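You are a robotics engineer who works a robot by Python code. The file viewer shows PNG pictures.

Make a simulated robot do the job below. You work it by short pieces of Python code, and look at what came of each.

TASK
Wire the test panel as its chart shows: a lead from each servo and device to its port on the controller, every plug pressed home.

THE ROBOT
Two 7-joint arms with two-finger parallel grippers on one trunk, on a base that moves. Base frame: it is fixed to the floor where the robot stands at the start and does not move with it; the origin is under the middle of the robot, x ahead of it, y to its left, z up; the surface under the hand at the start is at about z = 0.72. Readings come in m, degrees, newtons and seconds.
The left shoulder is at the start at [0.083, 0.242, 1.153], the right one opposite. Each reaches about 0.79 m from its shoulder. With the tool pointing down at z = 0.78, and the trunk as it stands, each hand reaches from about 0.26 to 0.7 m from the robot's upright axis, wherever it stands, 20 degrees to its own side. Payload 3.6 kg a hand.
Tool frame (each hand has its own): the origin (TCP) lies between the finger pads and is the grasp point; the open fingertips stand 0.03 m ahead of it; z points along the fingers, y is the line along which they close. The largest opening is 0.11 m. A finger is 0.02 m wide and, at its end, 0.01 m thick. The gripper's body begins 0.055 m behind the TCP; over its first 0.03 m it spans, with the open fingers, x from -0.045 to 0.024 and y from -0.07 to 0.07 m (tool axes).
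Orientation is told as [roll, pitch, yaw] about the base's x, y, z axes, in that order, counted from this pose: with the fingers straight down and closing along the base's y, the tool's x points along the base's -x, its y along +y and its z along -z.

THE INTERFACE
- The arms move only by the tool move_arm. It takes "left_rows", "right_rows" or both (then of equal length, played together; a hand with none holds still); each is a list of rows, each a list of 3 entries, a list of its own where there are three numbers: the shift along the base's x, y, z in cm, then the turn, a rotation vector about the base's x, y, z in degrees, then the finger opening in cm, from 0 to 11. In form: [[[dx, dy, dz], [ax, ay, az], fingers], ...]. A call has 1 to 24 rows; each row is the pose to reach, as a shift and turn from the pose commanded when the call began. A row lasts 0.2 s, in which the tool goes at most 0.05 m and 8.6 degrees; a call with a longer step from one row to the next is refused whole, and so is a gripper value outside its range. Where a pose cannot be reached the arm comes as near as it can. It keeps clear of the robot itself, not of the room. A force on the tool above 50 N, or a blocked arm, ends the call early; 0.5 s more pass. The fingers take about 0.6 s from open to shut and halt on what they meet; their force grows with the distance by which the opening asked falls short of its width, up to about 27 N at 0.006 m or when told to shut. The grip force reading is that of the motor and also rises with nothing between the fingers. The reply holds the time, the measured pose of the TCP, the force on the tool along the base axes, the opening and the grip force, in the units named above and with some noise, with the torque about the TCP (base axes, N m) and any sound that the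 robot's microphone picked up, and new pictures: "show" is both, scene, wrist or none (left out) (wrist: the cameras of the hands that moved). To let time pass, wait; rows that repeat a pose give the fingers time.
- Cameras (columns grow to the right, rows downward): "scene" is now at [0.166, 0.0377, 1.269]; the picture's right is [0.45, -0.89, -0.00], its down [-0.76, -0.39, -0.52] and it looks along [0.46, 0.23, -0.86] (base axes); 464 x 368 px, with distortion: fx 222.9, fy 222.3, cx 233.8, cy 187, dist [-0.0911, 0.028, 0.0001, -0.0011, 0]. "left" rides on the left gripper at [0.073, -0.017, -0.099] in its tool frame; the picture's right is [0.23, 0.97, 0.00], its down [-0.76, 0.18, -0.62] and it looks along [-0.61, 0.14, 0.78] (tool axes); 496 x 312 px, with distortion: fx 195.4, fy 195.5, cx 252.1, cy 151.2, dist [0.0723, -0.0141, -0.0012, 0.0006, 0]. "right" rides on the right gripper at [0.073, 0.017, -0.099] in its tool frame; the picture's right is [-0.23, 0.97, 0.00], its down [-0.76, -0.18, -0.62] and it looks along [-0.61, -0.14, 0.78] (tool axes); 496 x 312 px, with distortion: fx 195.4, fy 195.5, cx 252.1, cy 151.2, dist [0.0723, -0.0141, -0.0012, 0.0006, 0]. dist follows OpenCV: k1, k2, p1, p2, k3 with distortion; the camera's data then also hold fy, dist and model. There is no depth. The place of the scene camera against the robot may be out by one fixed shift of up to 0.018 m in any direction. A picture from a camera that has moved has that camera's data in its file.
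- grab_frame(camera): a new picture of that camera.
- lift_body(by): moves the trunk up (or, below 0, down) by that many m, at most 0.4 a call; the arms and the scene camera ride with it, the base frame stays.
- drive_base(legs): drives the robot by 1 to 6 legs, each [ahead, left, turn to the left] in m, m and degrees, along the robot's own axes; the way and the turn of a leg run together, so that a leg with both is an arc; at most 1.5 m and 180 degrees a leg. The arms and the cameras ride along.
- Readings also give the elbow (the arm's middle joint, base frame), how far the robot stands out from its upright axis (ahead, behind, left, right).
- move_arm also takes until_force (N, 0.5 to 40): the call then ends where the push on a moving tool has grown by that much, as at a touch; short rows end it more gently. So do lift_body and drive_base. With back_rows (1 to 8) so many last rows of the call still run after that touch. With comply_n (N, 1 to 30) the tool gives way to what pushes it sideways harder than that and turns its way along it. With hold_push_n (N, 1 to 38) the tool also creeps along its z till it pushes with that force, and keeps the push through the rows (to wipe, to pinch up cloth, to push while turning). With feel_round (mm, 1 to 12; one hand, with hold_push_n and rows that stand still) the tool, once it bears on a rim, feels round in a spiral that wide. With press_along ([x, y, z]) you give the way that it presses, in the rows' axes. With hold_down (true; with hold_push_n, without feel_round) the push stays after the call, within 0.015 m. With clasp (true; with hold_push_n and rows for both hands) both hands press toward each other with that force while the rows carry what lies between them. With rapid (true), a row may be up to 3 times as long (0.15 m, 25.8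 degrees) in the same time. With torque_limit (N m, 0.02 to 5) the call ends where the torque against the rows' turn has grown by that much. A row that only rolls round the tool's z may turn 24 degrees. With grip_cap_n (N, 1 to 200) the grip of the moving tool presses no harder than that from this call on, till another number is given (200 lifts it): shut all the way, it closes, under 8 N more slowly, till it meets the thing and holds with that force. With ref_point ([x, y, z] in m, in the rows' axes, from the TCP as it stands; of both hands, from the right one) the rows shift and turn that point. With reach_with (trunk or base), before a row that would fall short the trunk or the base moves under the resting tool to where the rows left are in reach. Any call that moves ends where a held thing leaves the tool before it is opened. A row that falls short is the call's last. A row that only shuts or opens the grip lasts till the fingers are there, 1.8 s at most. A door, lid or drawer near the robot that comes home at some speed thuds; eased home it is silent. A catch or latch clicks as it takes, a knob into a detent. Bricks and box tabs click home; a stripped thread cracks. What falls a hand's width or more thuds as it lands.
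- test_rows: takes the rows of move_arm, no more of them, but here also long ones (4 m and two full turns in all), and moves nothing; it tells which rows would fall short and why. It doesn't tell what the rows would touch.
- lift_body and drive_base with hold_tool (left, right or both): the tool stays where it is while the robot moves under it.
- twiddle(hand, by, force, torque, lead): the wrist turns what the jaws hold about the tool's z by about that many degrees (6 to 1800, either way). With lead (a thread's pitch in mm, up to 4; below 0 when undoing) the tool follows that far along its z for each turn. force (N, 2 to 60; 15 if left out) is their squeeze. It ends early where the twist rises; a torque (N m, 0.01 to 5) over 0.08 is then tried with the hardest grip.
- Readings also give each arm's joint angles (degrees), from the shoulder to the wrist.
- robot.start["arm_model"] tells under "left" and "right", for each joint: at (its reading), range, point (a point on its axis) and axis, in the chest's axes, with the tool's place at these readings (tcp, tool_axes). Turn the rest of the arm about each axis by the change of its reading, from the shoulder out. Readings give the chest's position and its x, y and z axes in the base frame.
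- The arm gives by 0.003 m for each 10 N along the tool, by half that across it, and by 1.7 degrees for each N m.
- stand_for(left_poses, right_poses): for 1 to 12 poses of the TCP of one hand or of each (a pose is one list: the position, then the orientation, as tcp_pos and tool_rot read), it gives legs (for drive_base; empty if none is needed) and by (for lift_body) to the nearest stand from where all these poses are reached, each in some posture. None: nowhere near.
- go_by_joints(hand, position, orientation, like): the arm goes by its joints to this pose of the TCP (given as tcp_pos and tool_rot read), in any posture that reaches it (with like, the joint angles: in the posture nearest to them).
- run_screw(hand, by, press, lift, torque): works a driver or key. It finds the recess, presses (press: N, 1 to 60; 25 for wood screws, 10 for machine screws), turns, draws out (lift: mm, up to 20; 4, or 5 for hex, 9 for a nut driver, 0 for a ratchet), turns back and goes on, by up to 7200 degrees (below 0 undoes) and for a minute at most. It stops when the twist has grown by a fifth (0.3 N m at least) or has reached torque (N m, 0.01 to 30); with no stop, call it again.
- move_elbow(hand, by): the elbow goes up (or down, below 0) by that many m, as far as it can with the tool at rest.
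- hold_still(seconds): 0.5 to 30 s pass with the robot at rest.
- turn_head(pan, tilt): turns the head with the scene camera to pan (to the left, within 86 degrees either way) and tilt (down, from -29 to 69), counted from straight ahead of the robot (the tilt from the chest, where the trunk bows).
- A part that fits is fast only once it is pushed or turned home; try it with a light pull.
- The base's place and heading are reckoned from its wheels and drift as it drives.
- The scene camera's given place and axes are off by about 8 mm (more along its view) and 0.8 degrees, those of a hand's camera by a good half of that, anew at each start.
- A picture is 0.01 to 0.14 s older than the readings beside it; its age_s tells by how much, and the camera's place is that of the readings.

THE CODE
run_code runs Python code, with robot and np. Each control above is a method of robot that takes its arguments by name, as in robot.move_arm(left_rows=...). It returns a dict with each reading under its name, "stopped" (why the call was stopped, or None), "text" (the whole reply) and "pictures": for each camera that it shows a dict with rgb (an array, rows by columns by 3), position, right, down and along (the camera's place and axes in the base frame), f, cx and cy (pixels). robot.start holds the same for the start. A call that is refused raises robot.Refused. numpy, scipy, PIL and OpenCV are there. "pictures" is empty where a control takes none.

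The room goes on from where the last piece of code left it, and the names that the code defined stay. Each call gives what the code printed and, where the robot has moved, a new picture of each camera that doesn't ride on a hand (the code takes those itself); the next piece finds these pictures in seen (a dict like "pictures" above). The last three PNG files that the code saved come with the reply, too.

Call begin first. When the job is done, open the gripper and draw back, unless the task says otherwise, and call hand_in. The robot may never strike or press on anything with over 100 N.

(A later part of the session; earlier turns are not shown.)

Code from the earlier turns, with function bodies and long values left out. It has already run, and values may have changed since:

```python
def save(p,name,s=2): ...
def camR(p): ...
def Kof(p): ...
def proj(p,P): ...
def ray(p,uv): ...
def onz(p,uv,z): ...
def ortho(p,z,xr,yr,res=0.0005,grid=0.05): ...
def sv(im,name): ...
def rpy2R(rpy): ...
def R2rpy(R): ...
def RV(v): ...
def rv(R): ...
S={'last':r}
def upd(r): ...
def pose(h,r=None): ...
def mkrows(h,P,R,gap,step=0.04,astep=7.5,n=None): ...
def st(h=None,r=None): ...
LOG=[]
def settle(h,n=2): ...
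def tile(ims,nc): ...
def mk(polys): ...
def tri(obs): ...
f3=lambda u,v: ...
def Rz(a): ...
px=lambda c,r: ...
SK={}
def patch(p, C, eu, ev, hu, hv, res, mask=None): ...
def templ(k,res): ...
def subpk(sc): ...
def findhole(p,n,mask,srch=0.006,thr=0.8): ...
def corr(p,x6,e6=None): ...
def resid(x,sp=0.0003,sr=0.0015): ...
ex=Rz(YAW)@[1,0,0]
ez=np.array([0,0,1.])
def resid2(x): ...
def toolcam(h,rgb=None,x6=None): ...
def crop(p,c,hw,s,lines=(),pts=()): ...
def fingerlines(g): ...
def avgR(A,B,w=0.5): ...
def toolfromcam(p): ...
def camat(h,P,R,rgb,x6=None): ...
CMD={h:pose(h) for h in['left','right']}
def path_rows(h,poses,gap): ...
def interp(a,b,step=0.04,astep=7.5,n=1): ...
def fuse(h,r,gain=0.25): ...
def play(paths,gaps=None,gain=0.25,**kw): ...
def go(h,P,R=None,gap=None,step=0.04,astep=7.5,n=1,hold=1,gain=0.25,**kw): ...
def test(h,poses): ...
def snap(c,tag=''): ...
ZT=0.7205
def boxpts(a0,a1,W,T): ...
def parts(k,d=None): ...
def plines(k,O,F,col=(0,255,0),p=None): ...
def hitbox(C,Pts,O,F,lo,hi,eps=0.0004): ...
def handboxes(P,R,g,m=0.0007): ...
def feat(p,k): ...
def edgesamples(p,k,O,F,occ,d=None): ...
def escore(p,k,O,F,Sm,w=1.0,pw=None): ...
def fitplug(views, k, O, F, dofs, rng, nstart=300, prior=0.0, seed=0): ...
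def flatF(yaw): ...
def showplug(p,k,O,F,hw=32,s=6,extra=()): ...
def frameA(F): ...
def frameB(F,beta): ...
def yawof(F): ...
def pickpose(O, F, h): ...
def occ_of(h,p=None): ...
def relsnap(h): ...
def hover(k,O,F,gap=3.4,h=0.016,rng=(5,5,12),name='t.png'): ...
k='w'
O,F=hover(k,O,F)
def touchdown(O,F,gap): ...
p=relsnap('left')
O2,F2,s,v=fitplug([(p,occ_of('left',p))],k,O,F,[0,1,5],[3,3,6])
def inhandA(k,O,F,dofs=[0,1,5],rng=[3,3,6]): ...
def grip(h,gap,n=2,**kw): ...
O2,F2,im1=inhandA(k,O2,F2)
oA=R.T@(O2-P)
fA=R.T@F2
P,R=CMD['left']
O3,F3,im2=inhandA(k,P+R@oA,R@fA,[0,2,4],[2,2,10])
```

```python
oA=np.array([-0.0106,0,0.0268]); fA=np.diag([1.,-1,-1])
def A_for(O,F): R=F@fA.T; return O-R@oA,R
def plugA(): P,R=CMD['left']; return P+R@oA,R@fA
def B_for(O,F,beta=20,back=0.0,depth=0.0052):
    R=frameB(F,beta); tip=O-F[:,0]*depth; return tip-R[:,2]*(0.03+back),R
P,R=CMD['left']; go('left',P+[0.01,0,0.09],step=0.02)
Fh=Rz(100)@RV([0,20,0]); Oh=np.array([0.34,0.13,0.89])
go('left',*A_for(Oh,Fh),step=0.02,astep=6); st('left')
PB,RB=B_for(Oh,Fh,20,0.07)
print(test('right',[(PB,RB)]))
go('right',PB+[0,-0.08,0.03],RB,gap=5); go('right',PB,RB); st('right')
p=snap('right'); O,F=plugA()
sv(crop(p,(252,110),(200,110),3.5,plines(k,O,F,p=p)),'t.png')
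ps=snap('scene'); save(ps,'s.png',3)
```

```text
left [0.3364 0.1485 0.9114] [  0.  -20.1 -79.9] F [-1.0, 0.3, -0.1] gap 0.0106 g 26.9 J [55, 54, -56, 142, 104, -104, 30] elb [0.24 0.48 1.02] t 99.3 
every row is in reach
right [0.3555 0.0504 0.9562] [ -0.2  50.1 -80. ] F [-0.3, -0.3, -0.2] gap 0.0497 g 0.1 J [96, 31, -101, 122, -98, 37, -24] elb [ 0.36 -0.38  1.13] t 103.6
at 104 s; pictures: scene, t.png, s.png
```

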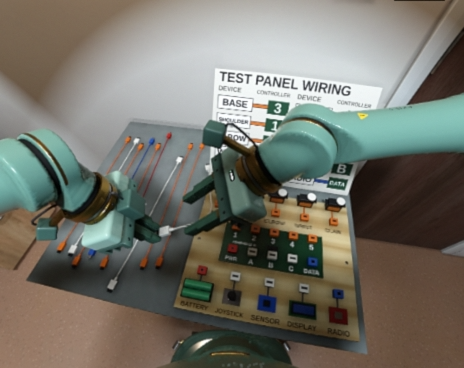

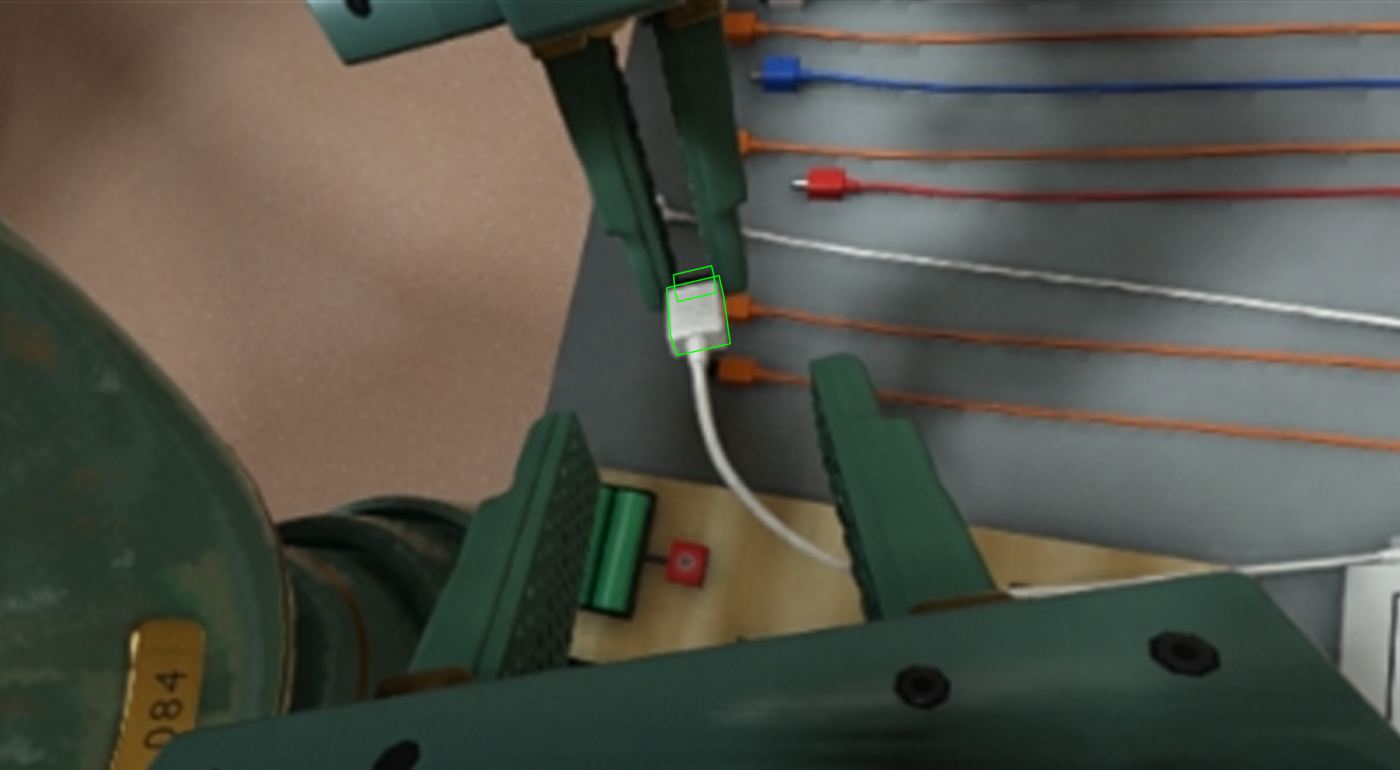

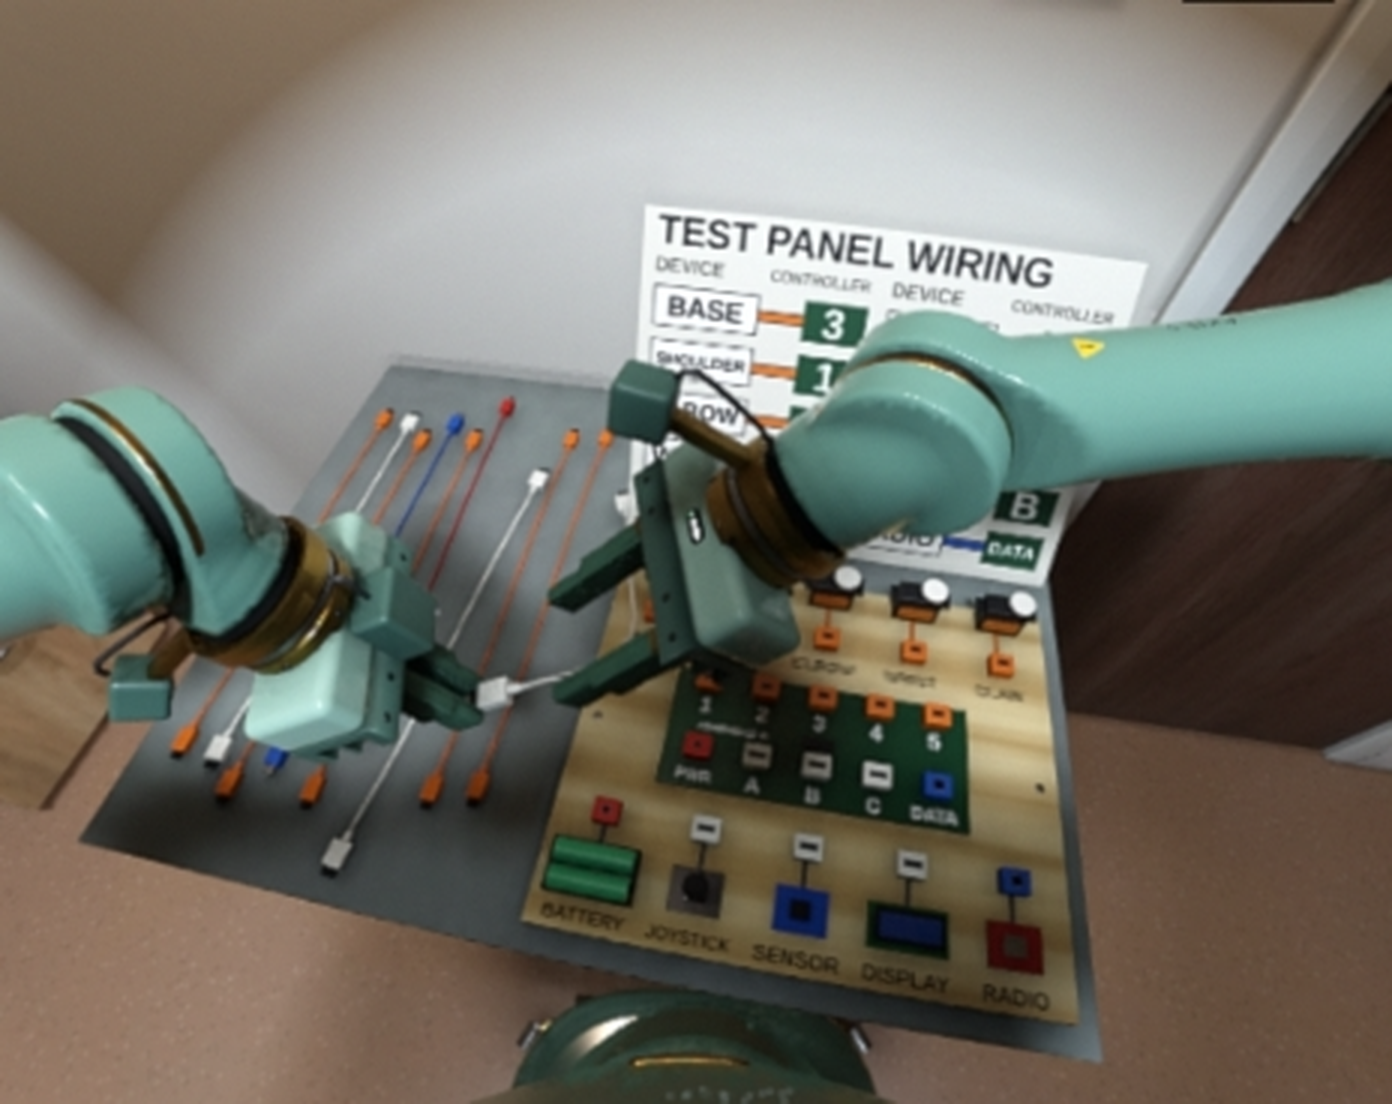

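```python
BETA=20; DEPTH=0.006
def fl(h): 
    P,R=CMD[h]; return [[P+R@np.array(q) for q in L] for L in fingerlines(S['last'][h+'_finger_gap'])]
def measB(k,O,F,dofs,rng,withA=True,prior=0.0):
    p=relsnap('right'); oc=occ_of('right',p)+(occ_of('left') if withA else [])
    O2,F2,s,v=fitplug([(p,oc)],k,O,F,dofs,rng,prior=prior)
    P,R=CMD['right']; print('score',round(s,2),'shift',np.round(v,1),'in tool',np.round(R.T@(O2-P)*1000,1),np.round(rv(frameB(F2,BETA).T@R),1))
    return O2,F2,showplug(p,k,O2,F2,45,5,fl('right'))
O,F=plugA()
go('right',*B_for(O,F,BETA,0.022,DEPTH),gap=3.6,step=0.02,hold=2); st('right')
O1,F1,im1=measB(k,O,F,[0,1,2,4],[3,3,3,8],prior=0.002)
O2,F2,im2=measB(k,O,F,[0,1,2],[3,3,3],prior=0.002)
O3,F3,im3=measB(k,O,F,[0,1,2,3,4,5],[3,3,3,8,8,8],prior=0.002)
sv(np.hstack([im1,im2,im3]),'t.png')
```

```text
right [0.3498 0.0861 0.9249] [ -0.2  50.1 -80. ] F [-0.3, -0.2, -0.6] gap 0.0356 g 0.1 J [92, 24, -102, 118, -106, 35, -17] elb [ 0.38 -0.34  1.11] t 104.8 
score 0.66 shift [-2.5  0.4  2.6  6.4] in tool [ 2.8 -0.9 54.5] [0.  6.5 0. ]
score 0.61 shift [ 0.3  1.  -0.8] in tool [ 1.4 -1.5 58. ] [0. 0. 0.]
score 0.66 shift [-3.6  0.3  3.8  3.7  7.6  1. ] in tool [ 3.4 -1.  53.1] [-2.2  7.6 -3.1]
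at 105 s; pictures: scene, t.png
```

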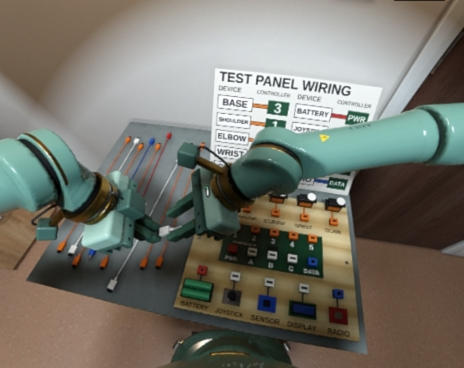

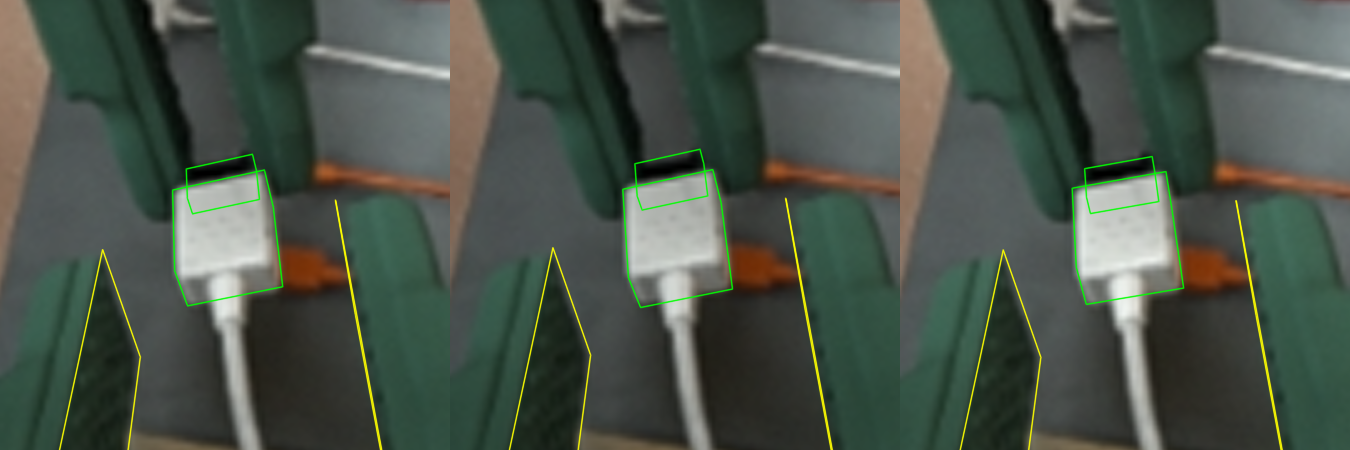

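```python
O,F=plugA(); pa=relsnap('left'); imA=showplug(pa,k,O,F,45,5,fl('left'))
pb1=LOG[-2]; pb1=relsnap('right'); ocb1=occ_of('right',pb1)
go('right',*B_for(O,F,BETA,0.07,DEPTH),gap=9,step=0.02)
Rs=rpy2R([0,-10,0]); Ps=O+np.array([-0.055,-0.085,0.0])
print(test('right',[(Ps,Rs)]))
Ps2=O+np.array([-0.03,-0.12,0.03]); go('right',Ps2,rpy2R([25,-5,-10])); st('right')
pb2=relsnap('right')
sv(np.hstack([imA,showplug(pb2,k,O,F,45,5)]),'t.png'); save(pb2,'r.png',2)
```

```text
right hand would fall short: row 1 (row 1: the arm would meet the robot's body; short by 0.017 m and 17.0 degrees; the last pose is in reach with the trunk moved by 0.1 m; with reach_with the robot looks for a place from which the rows are in reach)
!! right off by [5.8 3.3 3. ] [ 2.7  6.3 -6.2]
right [0.3157 0.0132 0.923 ] [ 26.2   1.7 -16.2] F [-0.7, 1.0, 0.5] gap 0.0897 g 0.0 J [118, 17, -118, 136, -131, 50, -47] elb [ 0.38 -0.31  1.23] t 108.3
at 108 s; pictures: scene, t.png, r.png
```

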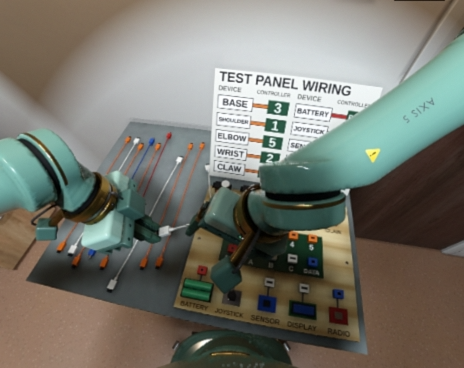

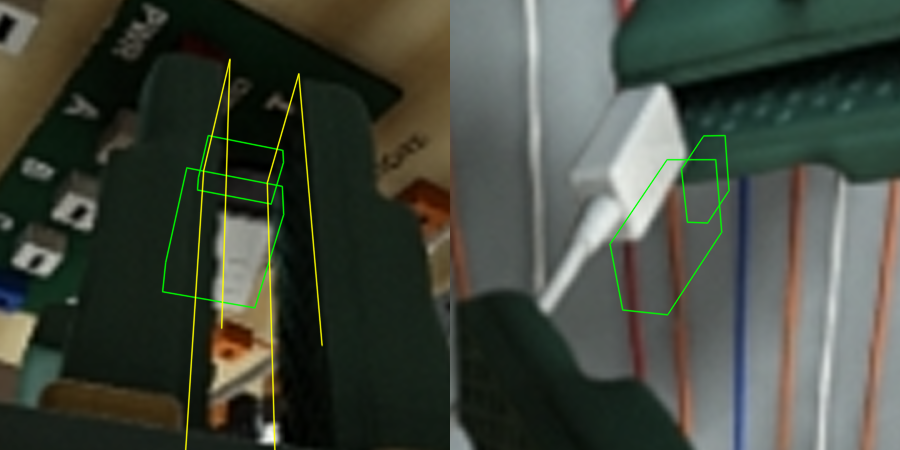

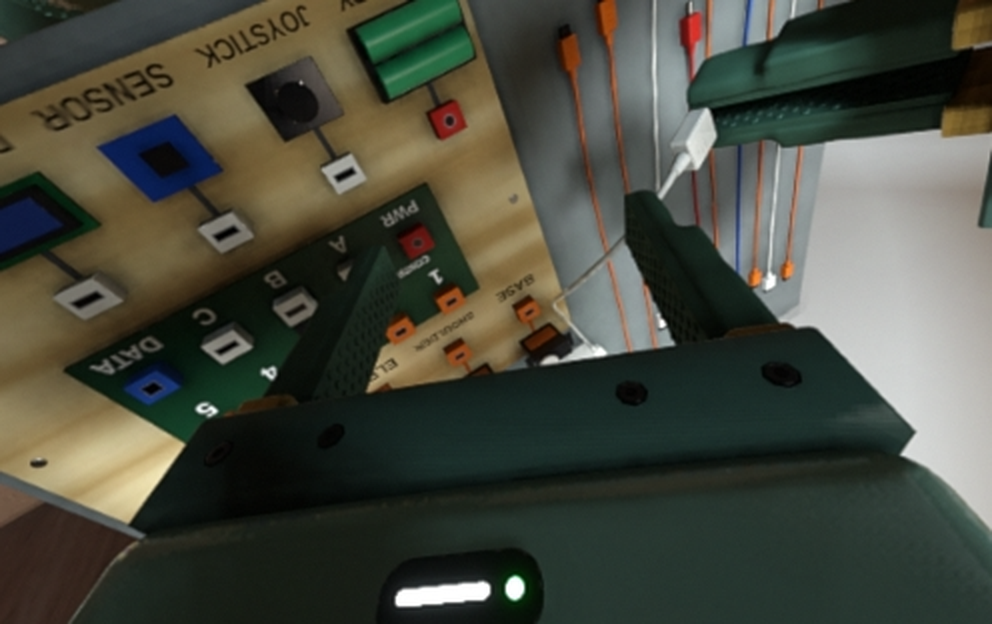

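```python
pb2=snap('right'); print(pb2['P'])
O4,F4,s,v=fitplug([(pb2,occ_of('right',pb2)+occ_of('left')),(pb1,ocb1+occ_of('left'))],k,O,F,[0,1,2,3,4,5],[4,4,4,8,12,8],nstart=600); print(s,v)
O5,F5,s,v=fitplug([(pb2,occ_of('right',pb2)+occ_of('left'))],k,O,F,[0,1,2,4],[4,4,4,12],nstart=600,prior=0.002); print(s,v)
sv(np.hstack([showplug(pb2,k,O4,F4,30,8),showplug(pb1,k,O4,F4,30,8),showplug(pa,k,O4,F4,30,8)]),'t.png')
PB,RB=B_for(O,F,BETA,0.07,DEPTH)
go('right',PB+[0,-0.03,0.02],RB,gap=5,step=0.02,hold=2); st('right'); print(CMD['right'][0],R2rpy(CMD['right'][1]))
```

```text
[0.31584676 0.01211194 0.92343686]
0.545665979385376 [-1.35528833  0.46754136  0.55516553  3.18418611  2.66640674 -1.39408422]
0.4820083037414706 [ 4.29466455 -5.16135124 -3.68096429 -1.44250479]
!! right off by [4.8 4.4 3.4] [ 2.6  6.4 -6.1]
right [0.3591 0.0233 0.9797] [-10.1  52.9 -94. ] F [0.5, -0.1, 0.2] gap 0.051 g 0.2 J [98, 38, -100, 126, -90, 35, -22] elb [ 0.35 -0.41  1.14] t 111.1 
[0.35425176 0.01894971 0.97633552] [ 2.54422464e-05  4.99750000e+01 -7.99749805e+01]
at 111 s; pictures: scene, t.png
```

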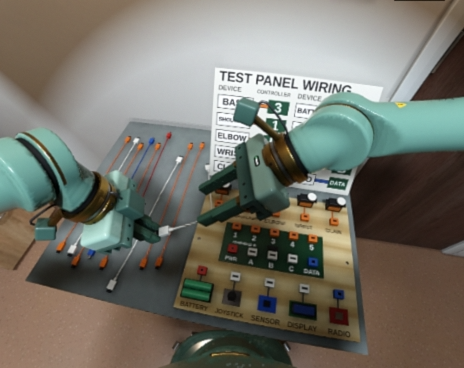

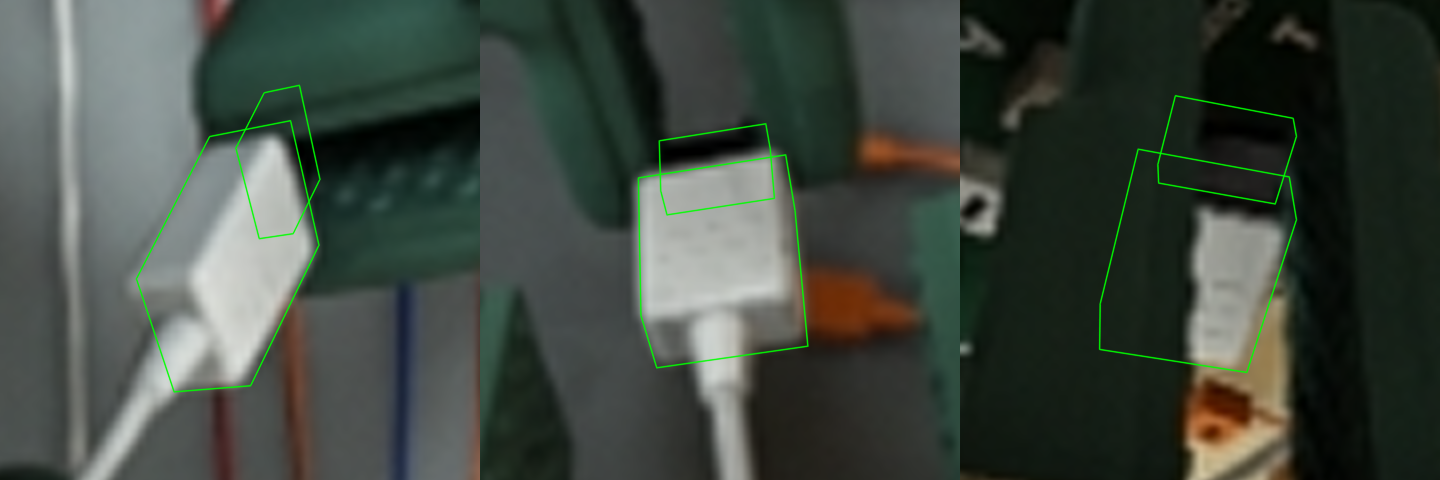

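```python
def fuse(h,r,gain=0.25):
    P,R=pose(h,r); Pc,Rc=CMD[h]; e=np.linalg.norm(P-Pc); a=np.linalg.norm(rv(R@Rc.T))
    if e>0.006 or a>1.5:
        print('!!',h,'off by',np.round((P-Pc)*1000,1),np.round(rv(R@Rc.T),1),[l for l in r['text'].split('\n') if 'short' in l]); CMD[h]=(P,R); return False
    elif gain and np.linalg.norm(r[h+'_ft_force'])<3: CMD[h]=(Pc+gain*(P-Pc),avgR(Rc,R,gain))
    return True
CMD['right']=pose('right')
O,F=plugA()
go('right',*B_for(O,F,BETA,0.07,DEPTH),gap=3.6,step=0.02); 
go('right',*B_for(O,F,BETA,0.02,DEPTH),step=0.02,hold=2); st('right')
O1,F1,im1=measB(k,O,F,[0,1,2],[2,3,2],prior=0.01)
go('right',*B_for(O1,F,BETA,0.003,DEPTH),step=0.008,hold=2,gain=0); st()
O2,F2,im2=measB(k,O1,F,[0,1,2],[2,3,2],prior=0.01)
pa=relsnap('left')
sv(np.hstack([im1,im2,showplug(pa,k,O2,F2,45,5,fl('right'))]),'t.png')
```

```text
right [0.3467 0.0872 0.9245] [ -0.1  50.1 -79.9] F [-0.1, 0.7, -0.5] gap 0.0358 g 0.1 J [95, 23, -105, 118, -106, 32, -14] elb [ 0.38 -0.34  1.12] t 113.2 
score 0.64 shift [0.1 0.5 0.1] in tool [ 1.9 -0.2 55.6] [ 0.  0. -0.]
left [0.3364 0.1485 0.9111] [ -0.1 -20.1 -80.1] F [0.0, -0.1, 0.5] gap 0.0106 g 26.9 J [54, 54, -56, 142, 104, -105, 30] elb [0.24 0.48 1.02] t 114.4 
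right [0.3464 0.0984 0.9132] [ -0.1  50.1 -79.9] F [0.1, -0.4, 0.1] gap 0.0358 g 0.0 J [93, 21, -106, 116, -109, 31, -12] elb [ 0.38 -0.33  1.11] t 114.4 
score 0.61 shift [ 0.8  0.9 -0.3] in tool [ 2.1 -0.9 39.5] [ 0.  0. -0.]
at 114 s; pictures: scene, t.png
```

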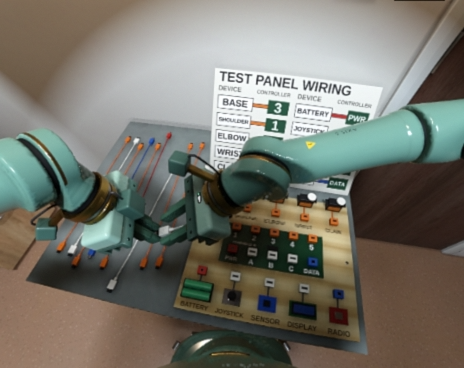

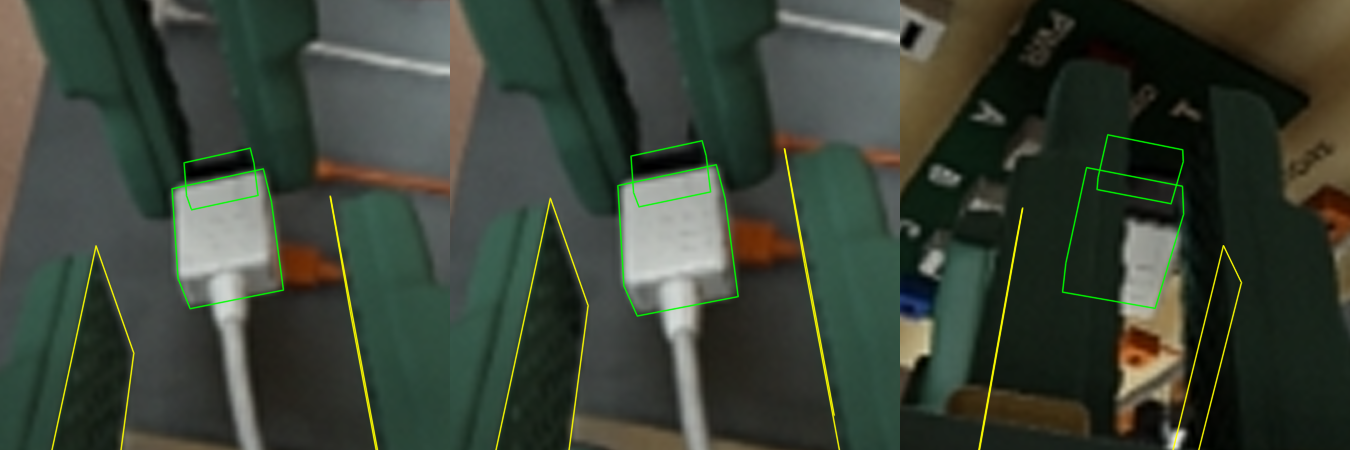

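```python
go('right',*B_for(O2,F,BETA,0.0005,DEPTH),step=0.008,hold=1,gain=0)
grip('right',0,3); st('left')
grip('left',6,3); st('right')
pb=relsnap('right'); pa=snap('left'); pbm=snap('right')
P,R=CMD['right']
O3,F3,s,v=fitplug([(pb,occ_of('right',pb))],k,O2,F,[0,2,4],[2,2,6],prior=0.005); print(s,v,R.T@(O3-P))
O4,F4,s,v=fitplug([(pa,occ_of('right',pbm)+occ_of('left',pa)),(pbm,occ_of('right',pbm))],k,O2,F,[0,1,2,4],[3,2,3,8],prior=0.002); print(s,v,pbm['R'].T@(O4-pbm['P']))
sv(np.hstack([showplug(pb,k,O3,F3,30,8,fl('right')),showplug(pbm,k,O4,F4,30,8),showplug(pa,k,O4,F4,30,8,fl('right'))]),'t.png')
```

```text
right [0.3446 0.1003 0.9112] [ -0.1  50.  -80.1] F [2.8, -0.1, -0.3] gap 0.0149 g 27.1 J [93, 20, -106, 116, -110, 31, -11] elb [ 0.38 -0.32  1.11] t 116.5 
left [0.3361 0.1484 0.9112] [ -0.1 -20.1 -80.2] F [-1.7, -0.8, -0.9] gap 0.0105 g 26.9 J [54, 54, -56, 142, 104, -105, 30] elb [0.24 0.48 1.02] t 116.5 
left [0.3364 0.1482 0.911 ] [ -0.1 -20.1 -80.2] F [0.9, 0.1, 0.2] gap 0.0603 g 0.1 J [54, 54, -56, 142, 104, -105, 30] elb [0.24 0.48 1.02] t 117.7 
right [0.3442 0.1004 0.9112] [ -0.2  50.1 -80. ] F [0.5, 0.7, 0.3] gap 0.0149 g 27.2 J [93, 20, -106, 116, -110, 31, -11] elb [ 0.38 -0.32  1.11] t 117.7 
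0.5432897822946605 [ 0.53488974 -0.50315428  5.38116821] [ 1.04519168e-03 -1.65722135e-17  3.70363458e-02]
0.4481564160415763 [ 0.0888692   0.05938204 -1.29259998  4.74849086] [0.00077168 0.00030414 0.03754404]
at 118 s; pictures: scene, t.png
```

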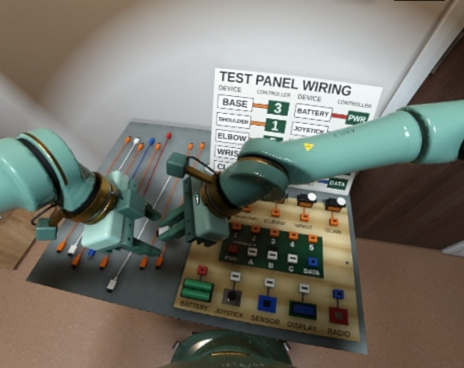

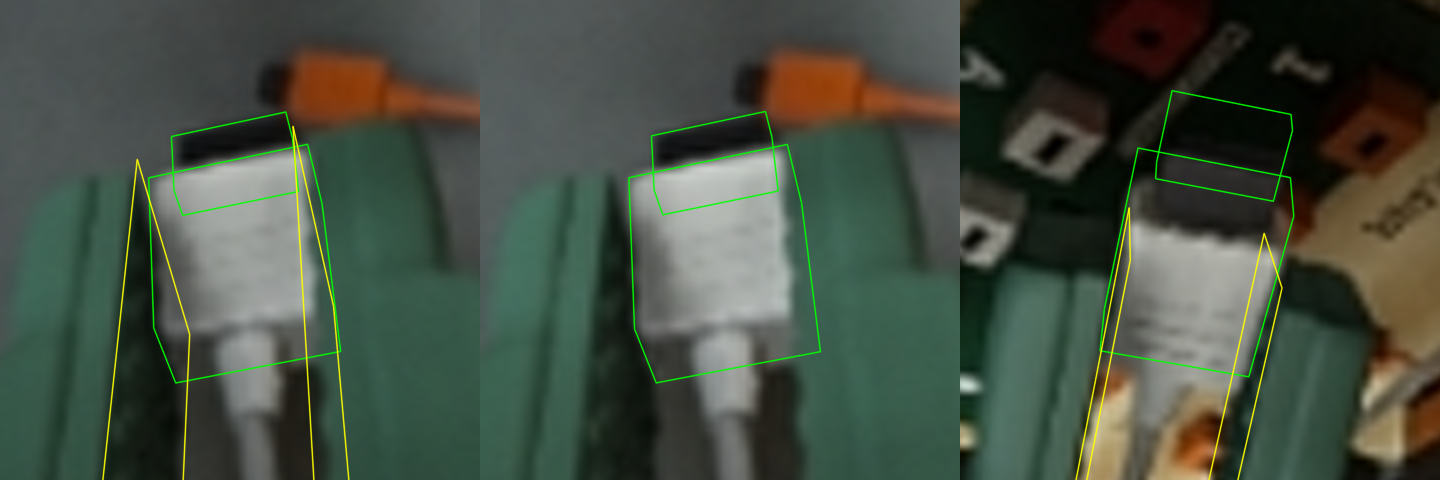

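```python
P,R=CMD['right']; oB=np.array([0.0012,0,0.0368]); fB=R.T@F@RV([0,3,0])
def plugB(): P,R=CMD['right']; return P+R@oB,R@fB
def B_plug(O,F): R=F@fB.T; return O-R@oB,R
P,R=CMD['left']; go('left',P+F[:,0]*0.03-R[:,2]*0.03,step=0.02,hold=0)
go('left',[0.40,0.33,0.93],rpy2R([0,0,-90]),gap=3.4)
print(test('right',[B_plug(np.array([0.32,0.17,1.0]),Rz(130)@RV([0,20,0]))]))
ps=snap('scene'); save(ps,'s.png',3)
```

```text
every row is in reach
at 120 s; pictures: scene, s.png
```

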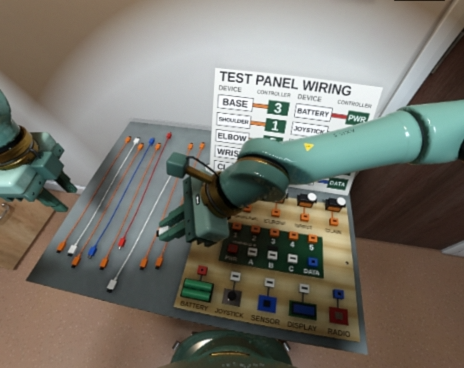

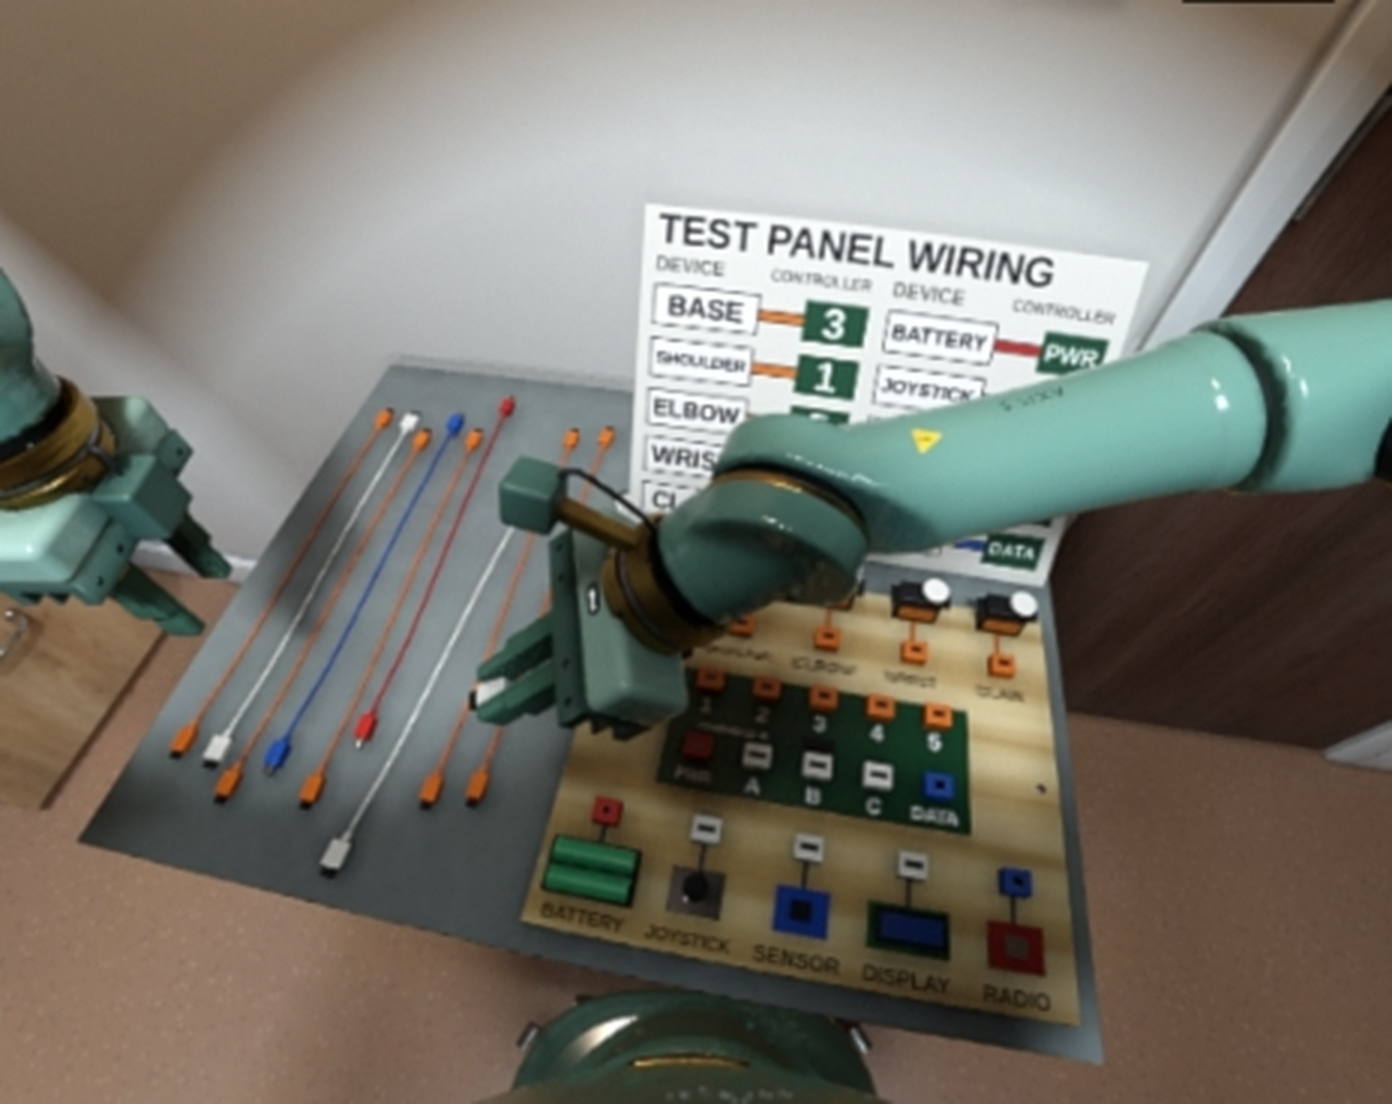

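```python
tgt=B_plug(np.array([0.31,0.18,0.97]),Rz(125)@RV([0,10,0])); print(test('right',[tgt]))
go('right',*tgt,step=0.015,astep=4); st('right')
go('left',[0.50,0.33,0.90],rpy2R([0,-10,-90]),gap=11); st('left')
p=snap('left'); save(p,'l.png',3)
```

```text
every row is in reach
right [0.3281 0.1534 0.9873] [ -0.1  63.  -55.4] F [0.1, 0.2, -0.5] gap 0.0149 g 26.4 J [86, 11, -89, 99, -68, 52, -72] elb [ 0.39 -0.28  1.07] t 122.2 
left [0.4975 0.3282 0.8984] [  0.   -9.8 -90.1] F [0.8, -0.2, 0.0] gap 0.1101 g 0.0 J [60, 57, -47, 99, 118, -117, -17] elb [0.24 0.49 1.04] t 123.9
at 124 s; pictures: scene, l.png
```

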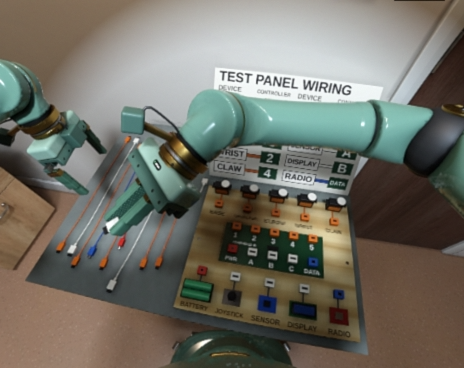

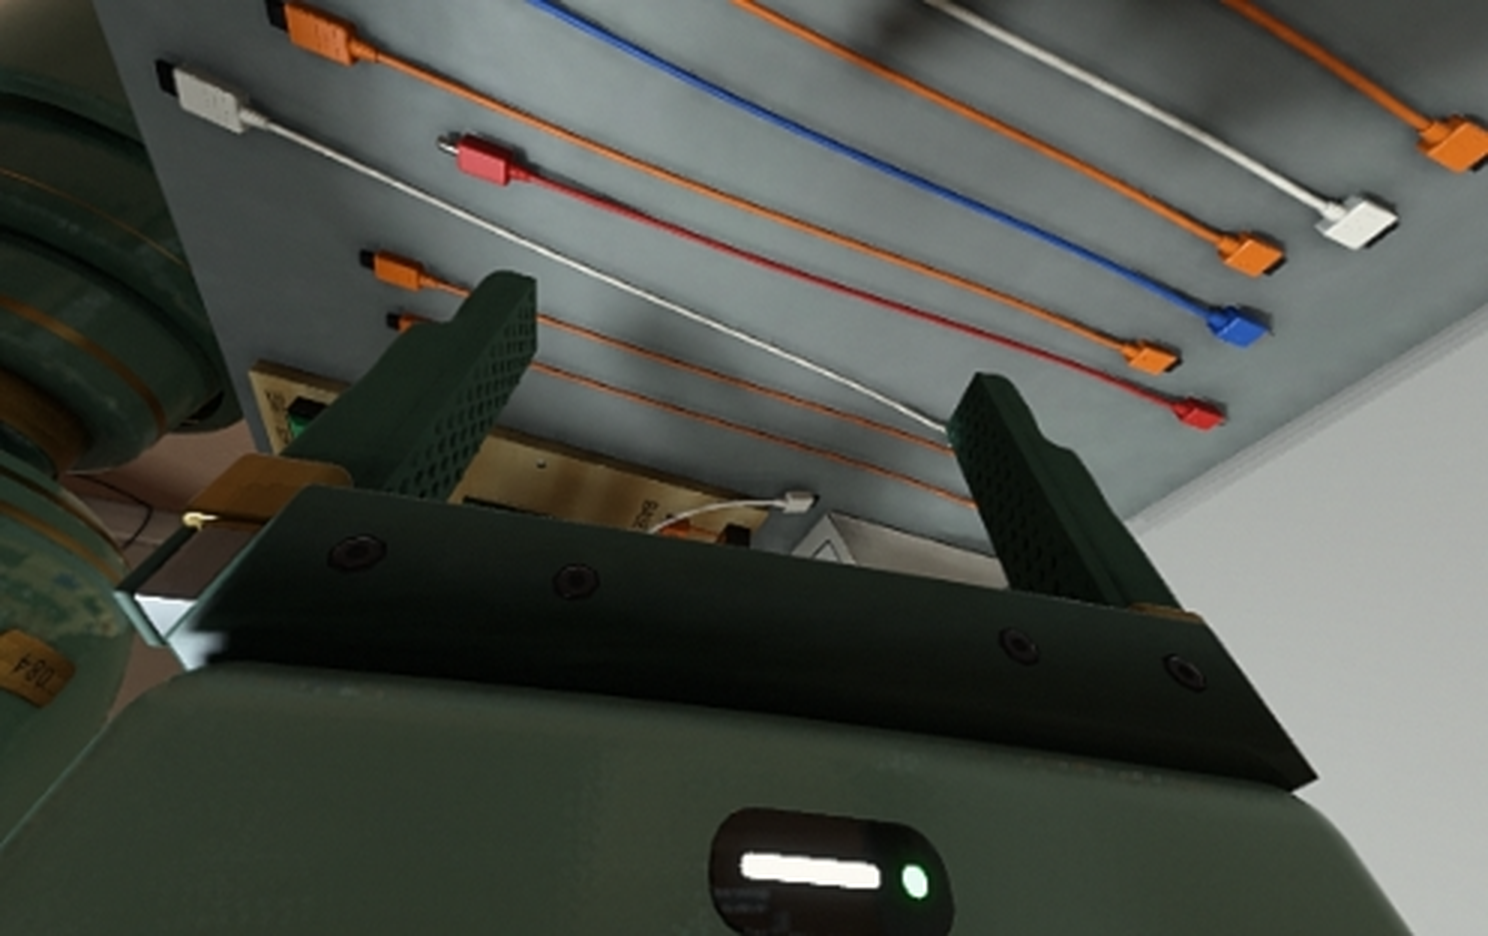

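```python
def sockF(flip=False):
    # plug pointing down; n (camera side) toward the robot, or toward the chart if flip
    n=ex if flip else -ex; a=-ez; return np.c_[a,np.cross(n,a),n]
for flip in (False,True):
    for n in ['BASE','CLAW','1','5','PWR','DATA','BATTERY','JOYSTICK','SENSOR','DISPLAY','RADIO']:
        Fs=sockF(flip)
        ps_=[B_plug(np.array([0.38,0.0,0.92]),Rz(90)@RV([0,60,0])),B_plug(SK[n]+[0,0,0.12],Fs),B_plug(SK[n],Fs)]
        print(flip,n,np.round(R2rpy(ps_[-1][1])),test('right',ps_)[:230])
```

```text
False BASE [ -0. -17. -10.] every row is in reach
False CLAW [ -0. -17. -10.] every row is in reach
False 1 [ -0. -17. -10.] every row is in reach
False 5 [ -0. -17. -10.] every row is in reach
False PWR [ -0. -17. -10.] every row is in reach
False DATA [ -0. -17. -10.] right hand would fall short: row 2, 3 (row 2: joint 4 at its end (1 is at the shoulder); short by 0.046 m and 20.0 degrees; another posture of the arm reaches the last pose; with reach_with the robot looks for a place from which t
False BATTERY [ -0. -17. -10.] right hand would fall short: row 3 (row 3: the arm would meet the robot's body; short by 0.105 m and 0.0 degrees; another posture of the arm reaches the last pose; with reach_with the robot looks for a place from which the rows ar
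False JOYSTICK [ -0. -17. -10.] right hand would fall short: row 2, 3 (row 2: the arm would meet the robot's body; short by 0.023 m and 18.0 degrees; the last pose is in reach with the trunk moved by 0.05 m; with reach_with the robot looks for a place from which
False SENSOR [ -0. -17. -10.] right hand would fall short: row 2, 3 (row 2: the arm would meet the robot's body; short by 0.04 m and 25.0 degrees; the last pose is in reach with the trunk moved by 0.05 m; with reach_with the robot looks for a place from which 
False DISPLAY [ -0. -17. -10.] right hand would fall short: row 2, 3 (row 2: joint 4 at its end (1 is at the shoulder); short by 0.074 m and 32.0 degrees; another posture of the arm reaches the last pose; with reach_with the robot looks for a place from which t
False RADIO [ -0. -17. -10.] right hand would fall short: row 2, 3 (row 2: joint 4 at its end (1 is at the shoulder); short by 0.132 m and 43.0 degrees; the last pose is in reach with the trunk moved by 0.05 m; with reach_with the robot looks for a place from
True BASE [  0. -17. 170.] every row is in reach
True CLAW [  0. -17. 170.] every row is in reach
True 1 [  0. -17. 170.] every row is in reach
True 5 [  0. -17. 170.] every row is in reach
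True PWR [  0. -17. 170.] every row is in reach
True DATA [  0. -17. 170.] every row is in reach
True BATTERY [  0. -17. 170.] every row is in reach
True JOYSTICK [  0. -17. 170.] every row is in reach
True SENSOR [  0. -17. 170.] every row is in reach
True DISPLAY [  0. -17. 170.] every row is in reach
True RADIO [  0. -17. 170.] every row is in reach
at 124 s; pictures: scene
```

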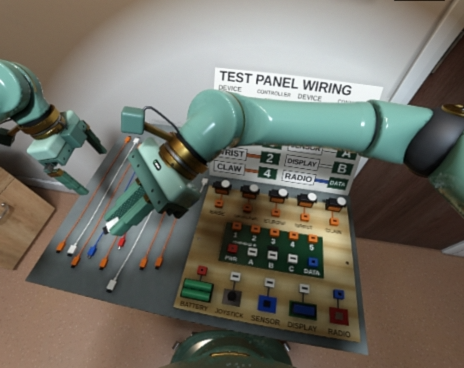

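```python
go('left',[0.50,0.36,0.90],rpy2R([0,10,-90]))
tgt=B_plug(np.array([0.29,0.20,1.04]),Rz(125)@RV([0,10,0])); print(test('right',[tgt]))
go('right',*tgt,step=0.015,astep=4); st('right')
p=snap('left'); save(p,'l.png',2); save(snap('right'),'r.png',2)
```

```text
every row is in reach
right [0.3099 0.1715 1.0579] [ -0.1  63.1 -55. ] F [-0.4, -0.7, -0.2] gap 0.0149 g 27.5 J [94, 8, -85, 102, -67, 52, -62] elb [ 0.4  -0.26  1.12] t 126.7
at 127 s; pictures: scene, l.png, r.png
```

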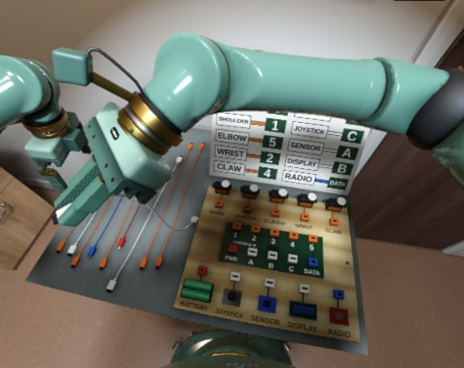

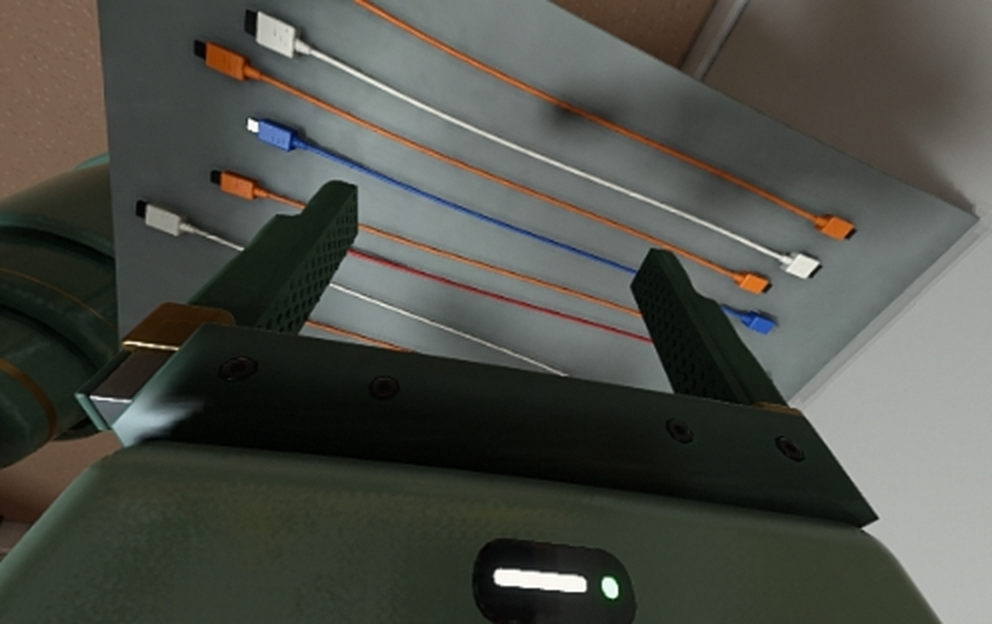

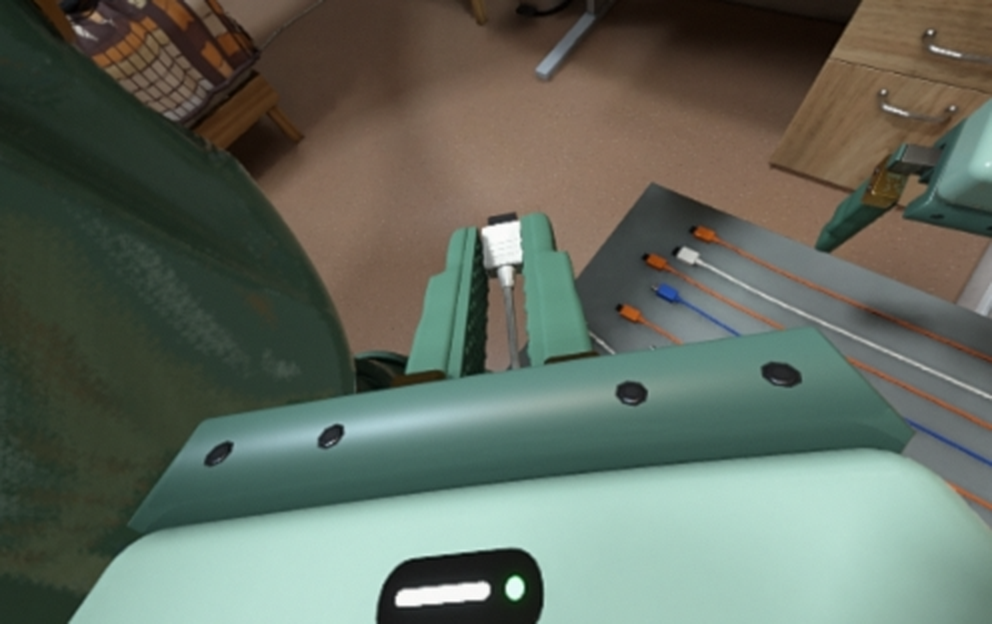

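```python
tgt=B_plug(np.array([0.30,-0.02,0.95]),Rz(110)@RV([0,20,0])); print(test('right',[tgt]))
go('right',*tgt,step=0.015,astep=4); st('right')
ps=snap('scene'); sv(crop(ps,(220,220),(110,80),6),'s.png')
```

```text
every row is in reach
right [ 0.3109 -0.0482  0.9714] [  0.2  53.  -69.7] F [-0.8, -1.1, -0.2] gap 0.0149 g 27.3 J [93, 52, -97, 134, -78, 46, -59] elb [ 0.3  -0.47  1.12] t 130.6
at 131 s; pictures: scene, s.png
```

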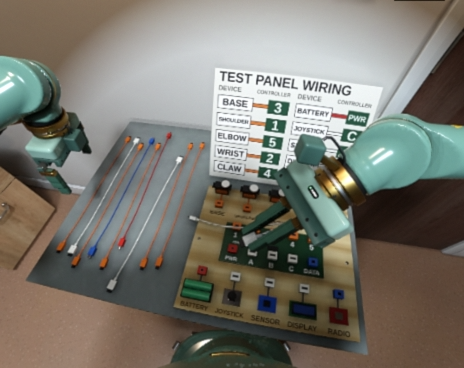

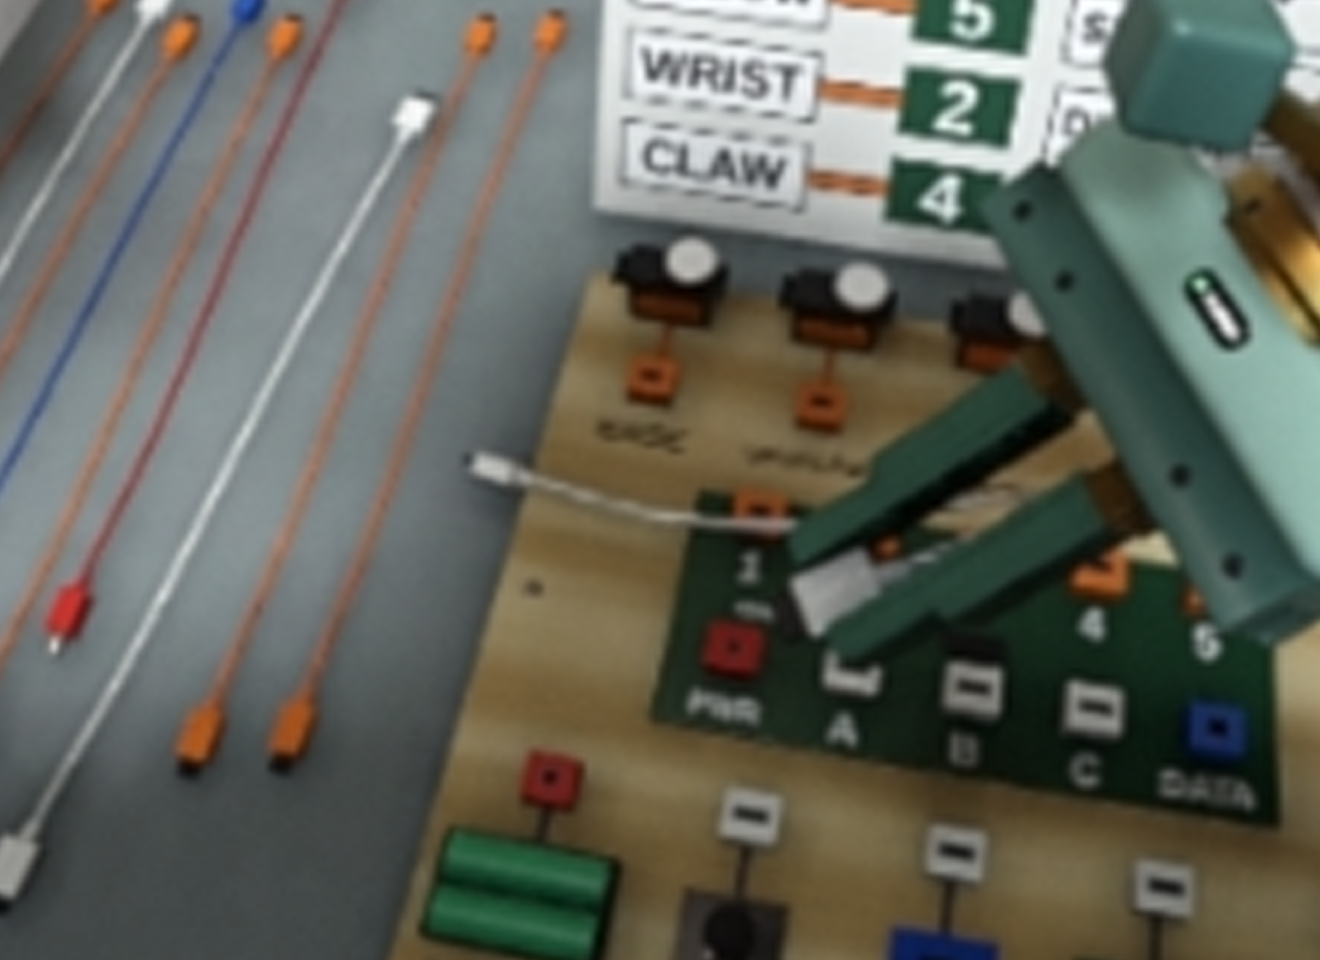

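```python
print(onz(ps,[(220-110+480/6,220-80+465/6)],ZT+0.005))
go('left',[0.465,0.13,0.82],rpy2R([0,0,-110]),gap=6); st('left')
p=snap('left'); sv(crop(p,(252,110),(130,100),5),'l.png')
```

```text
[[0.46346278 0.12026052 0.7255    ]]
left [0.465  0.1306 0.8207] [ 1.000e-01  3.000e-01 -1.098e+02] F [0.2, -0.2, 0.4] gap 0.0603 g 0.1 J [60, 30, -64, 103, 100, -124, -4] elb [0.31 0.37 0.98] t 133.0
at 133 s; pictures: scene, l.png
```

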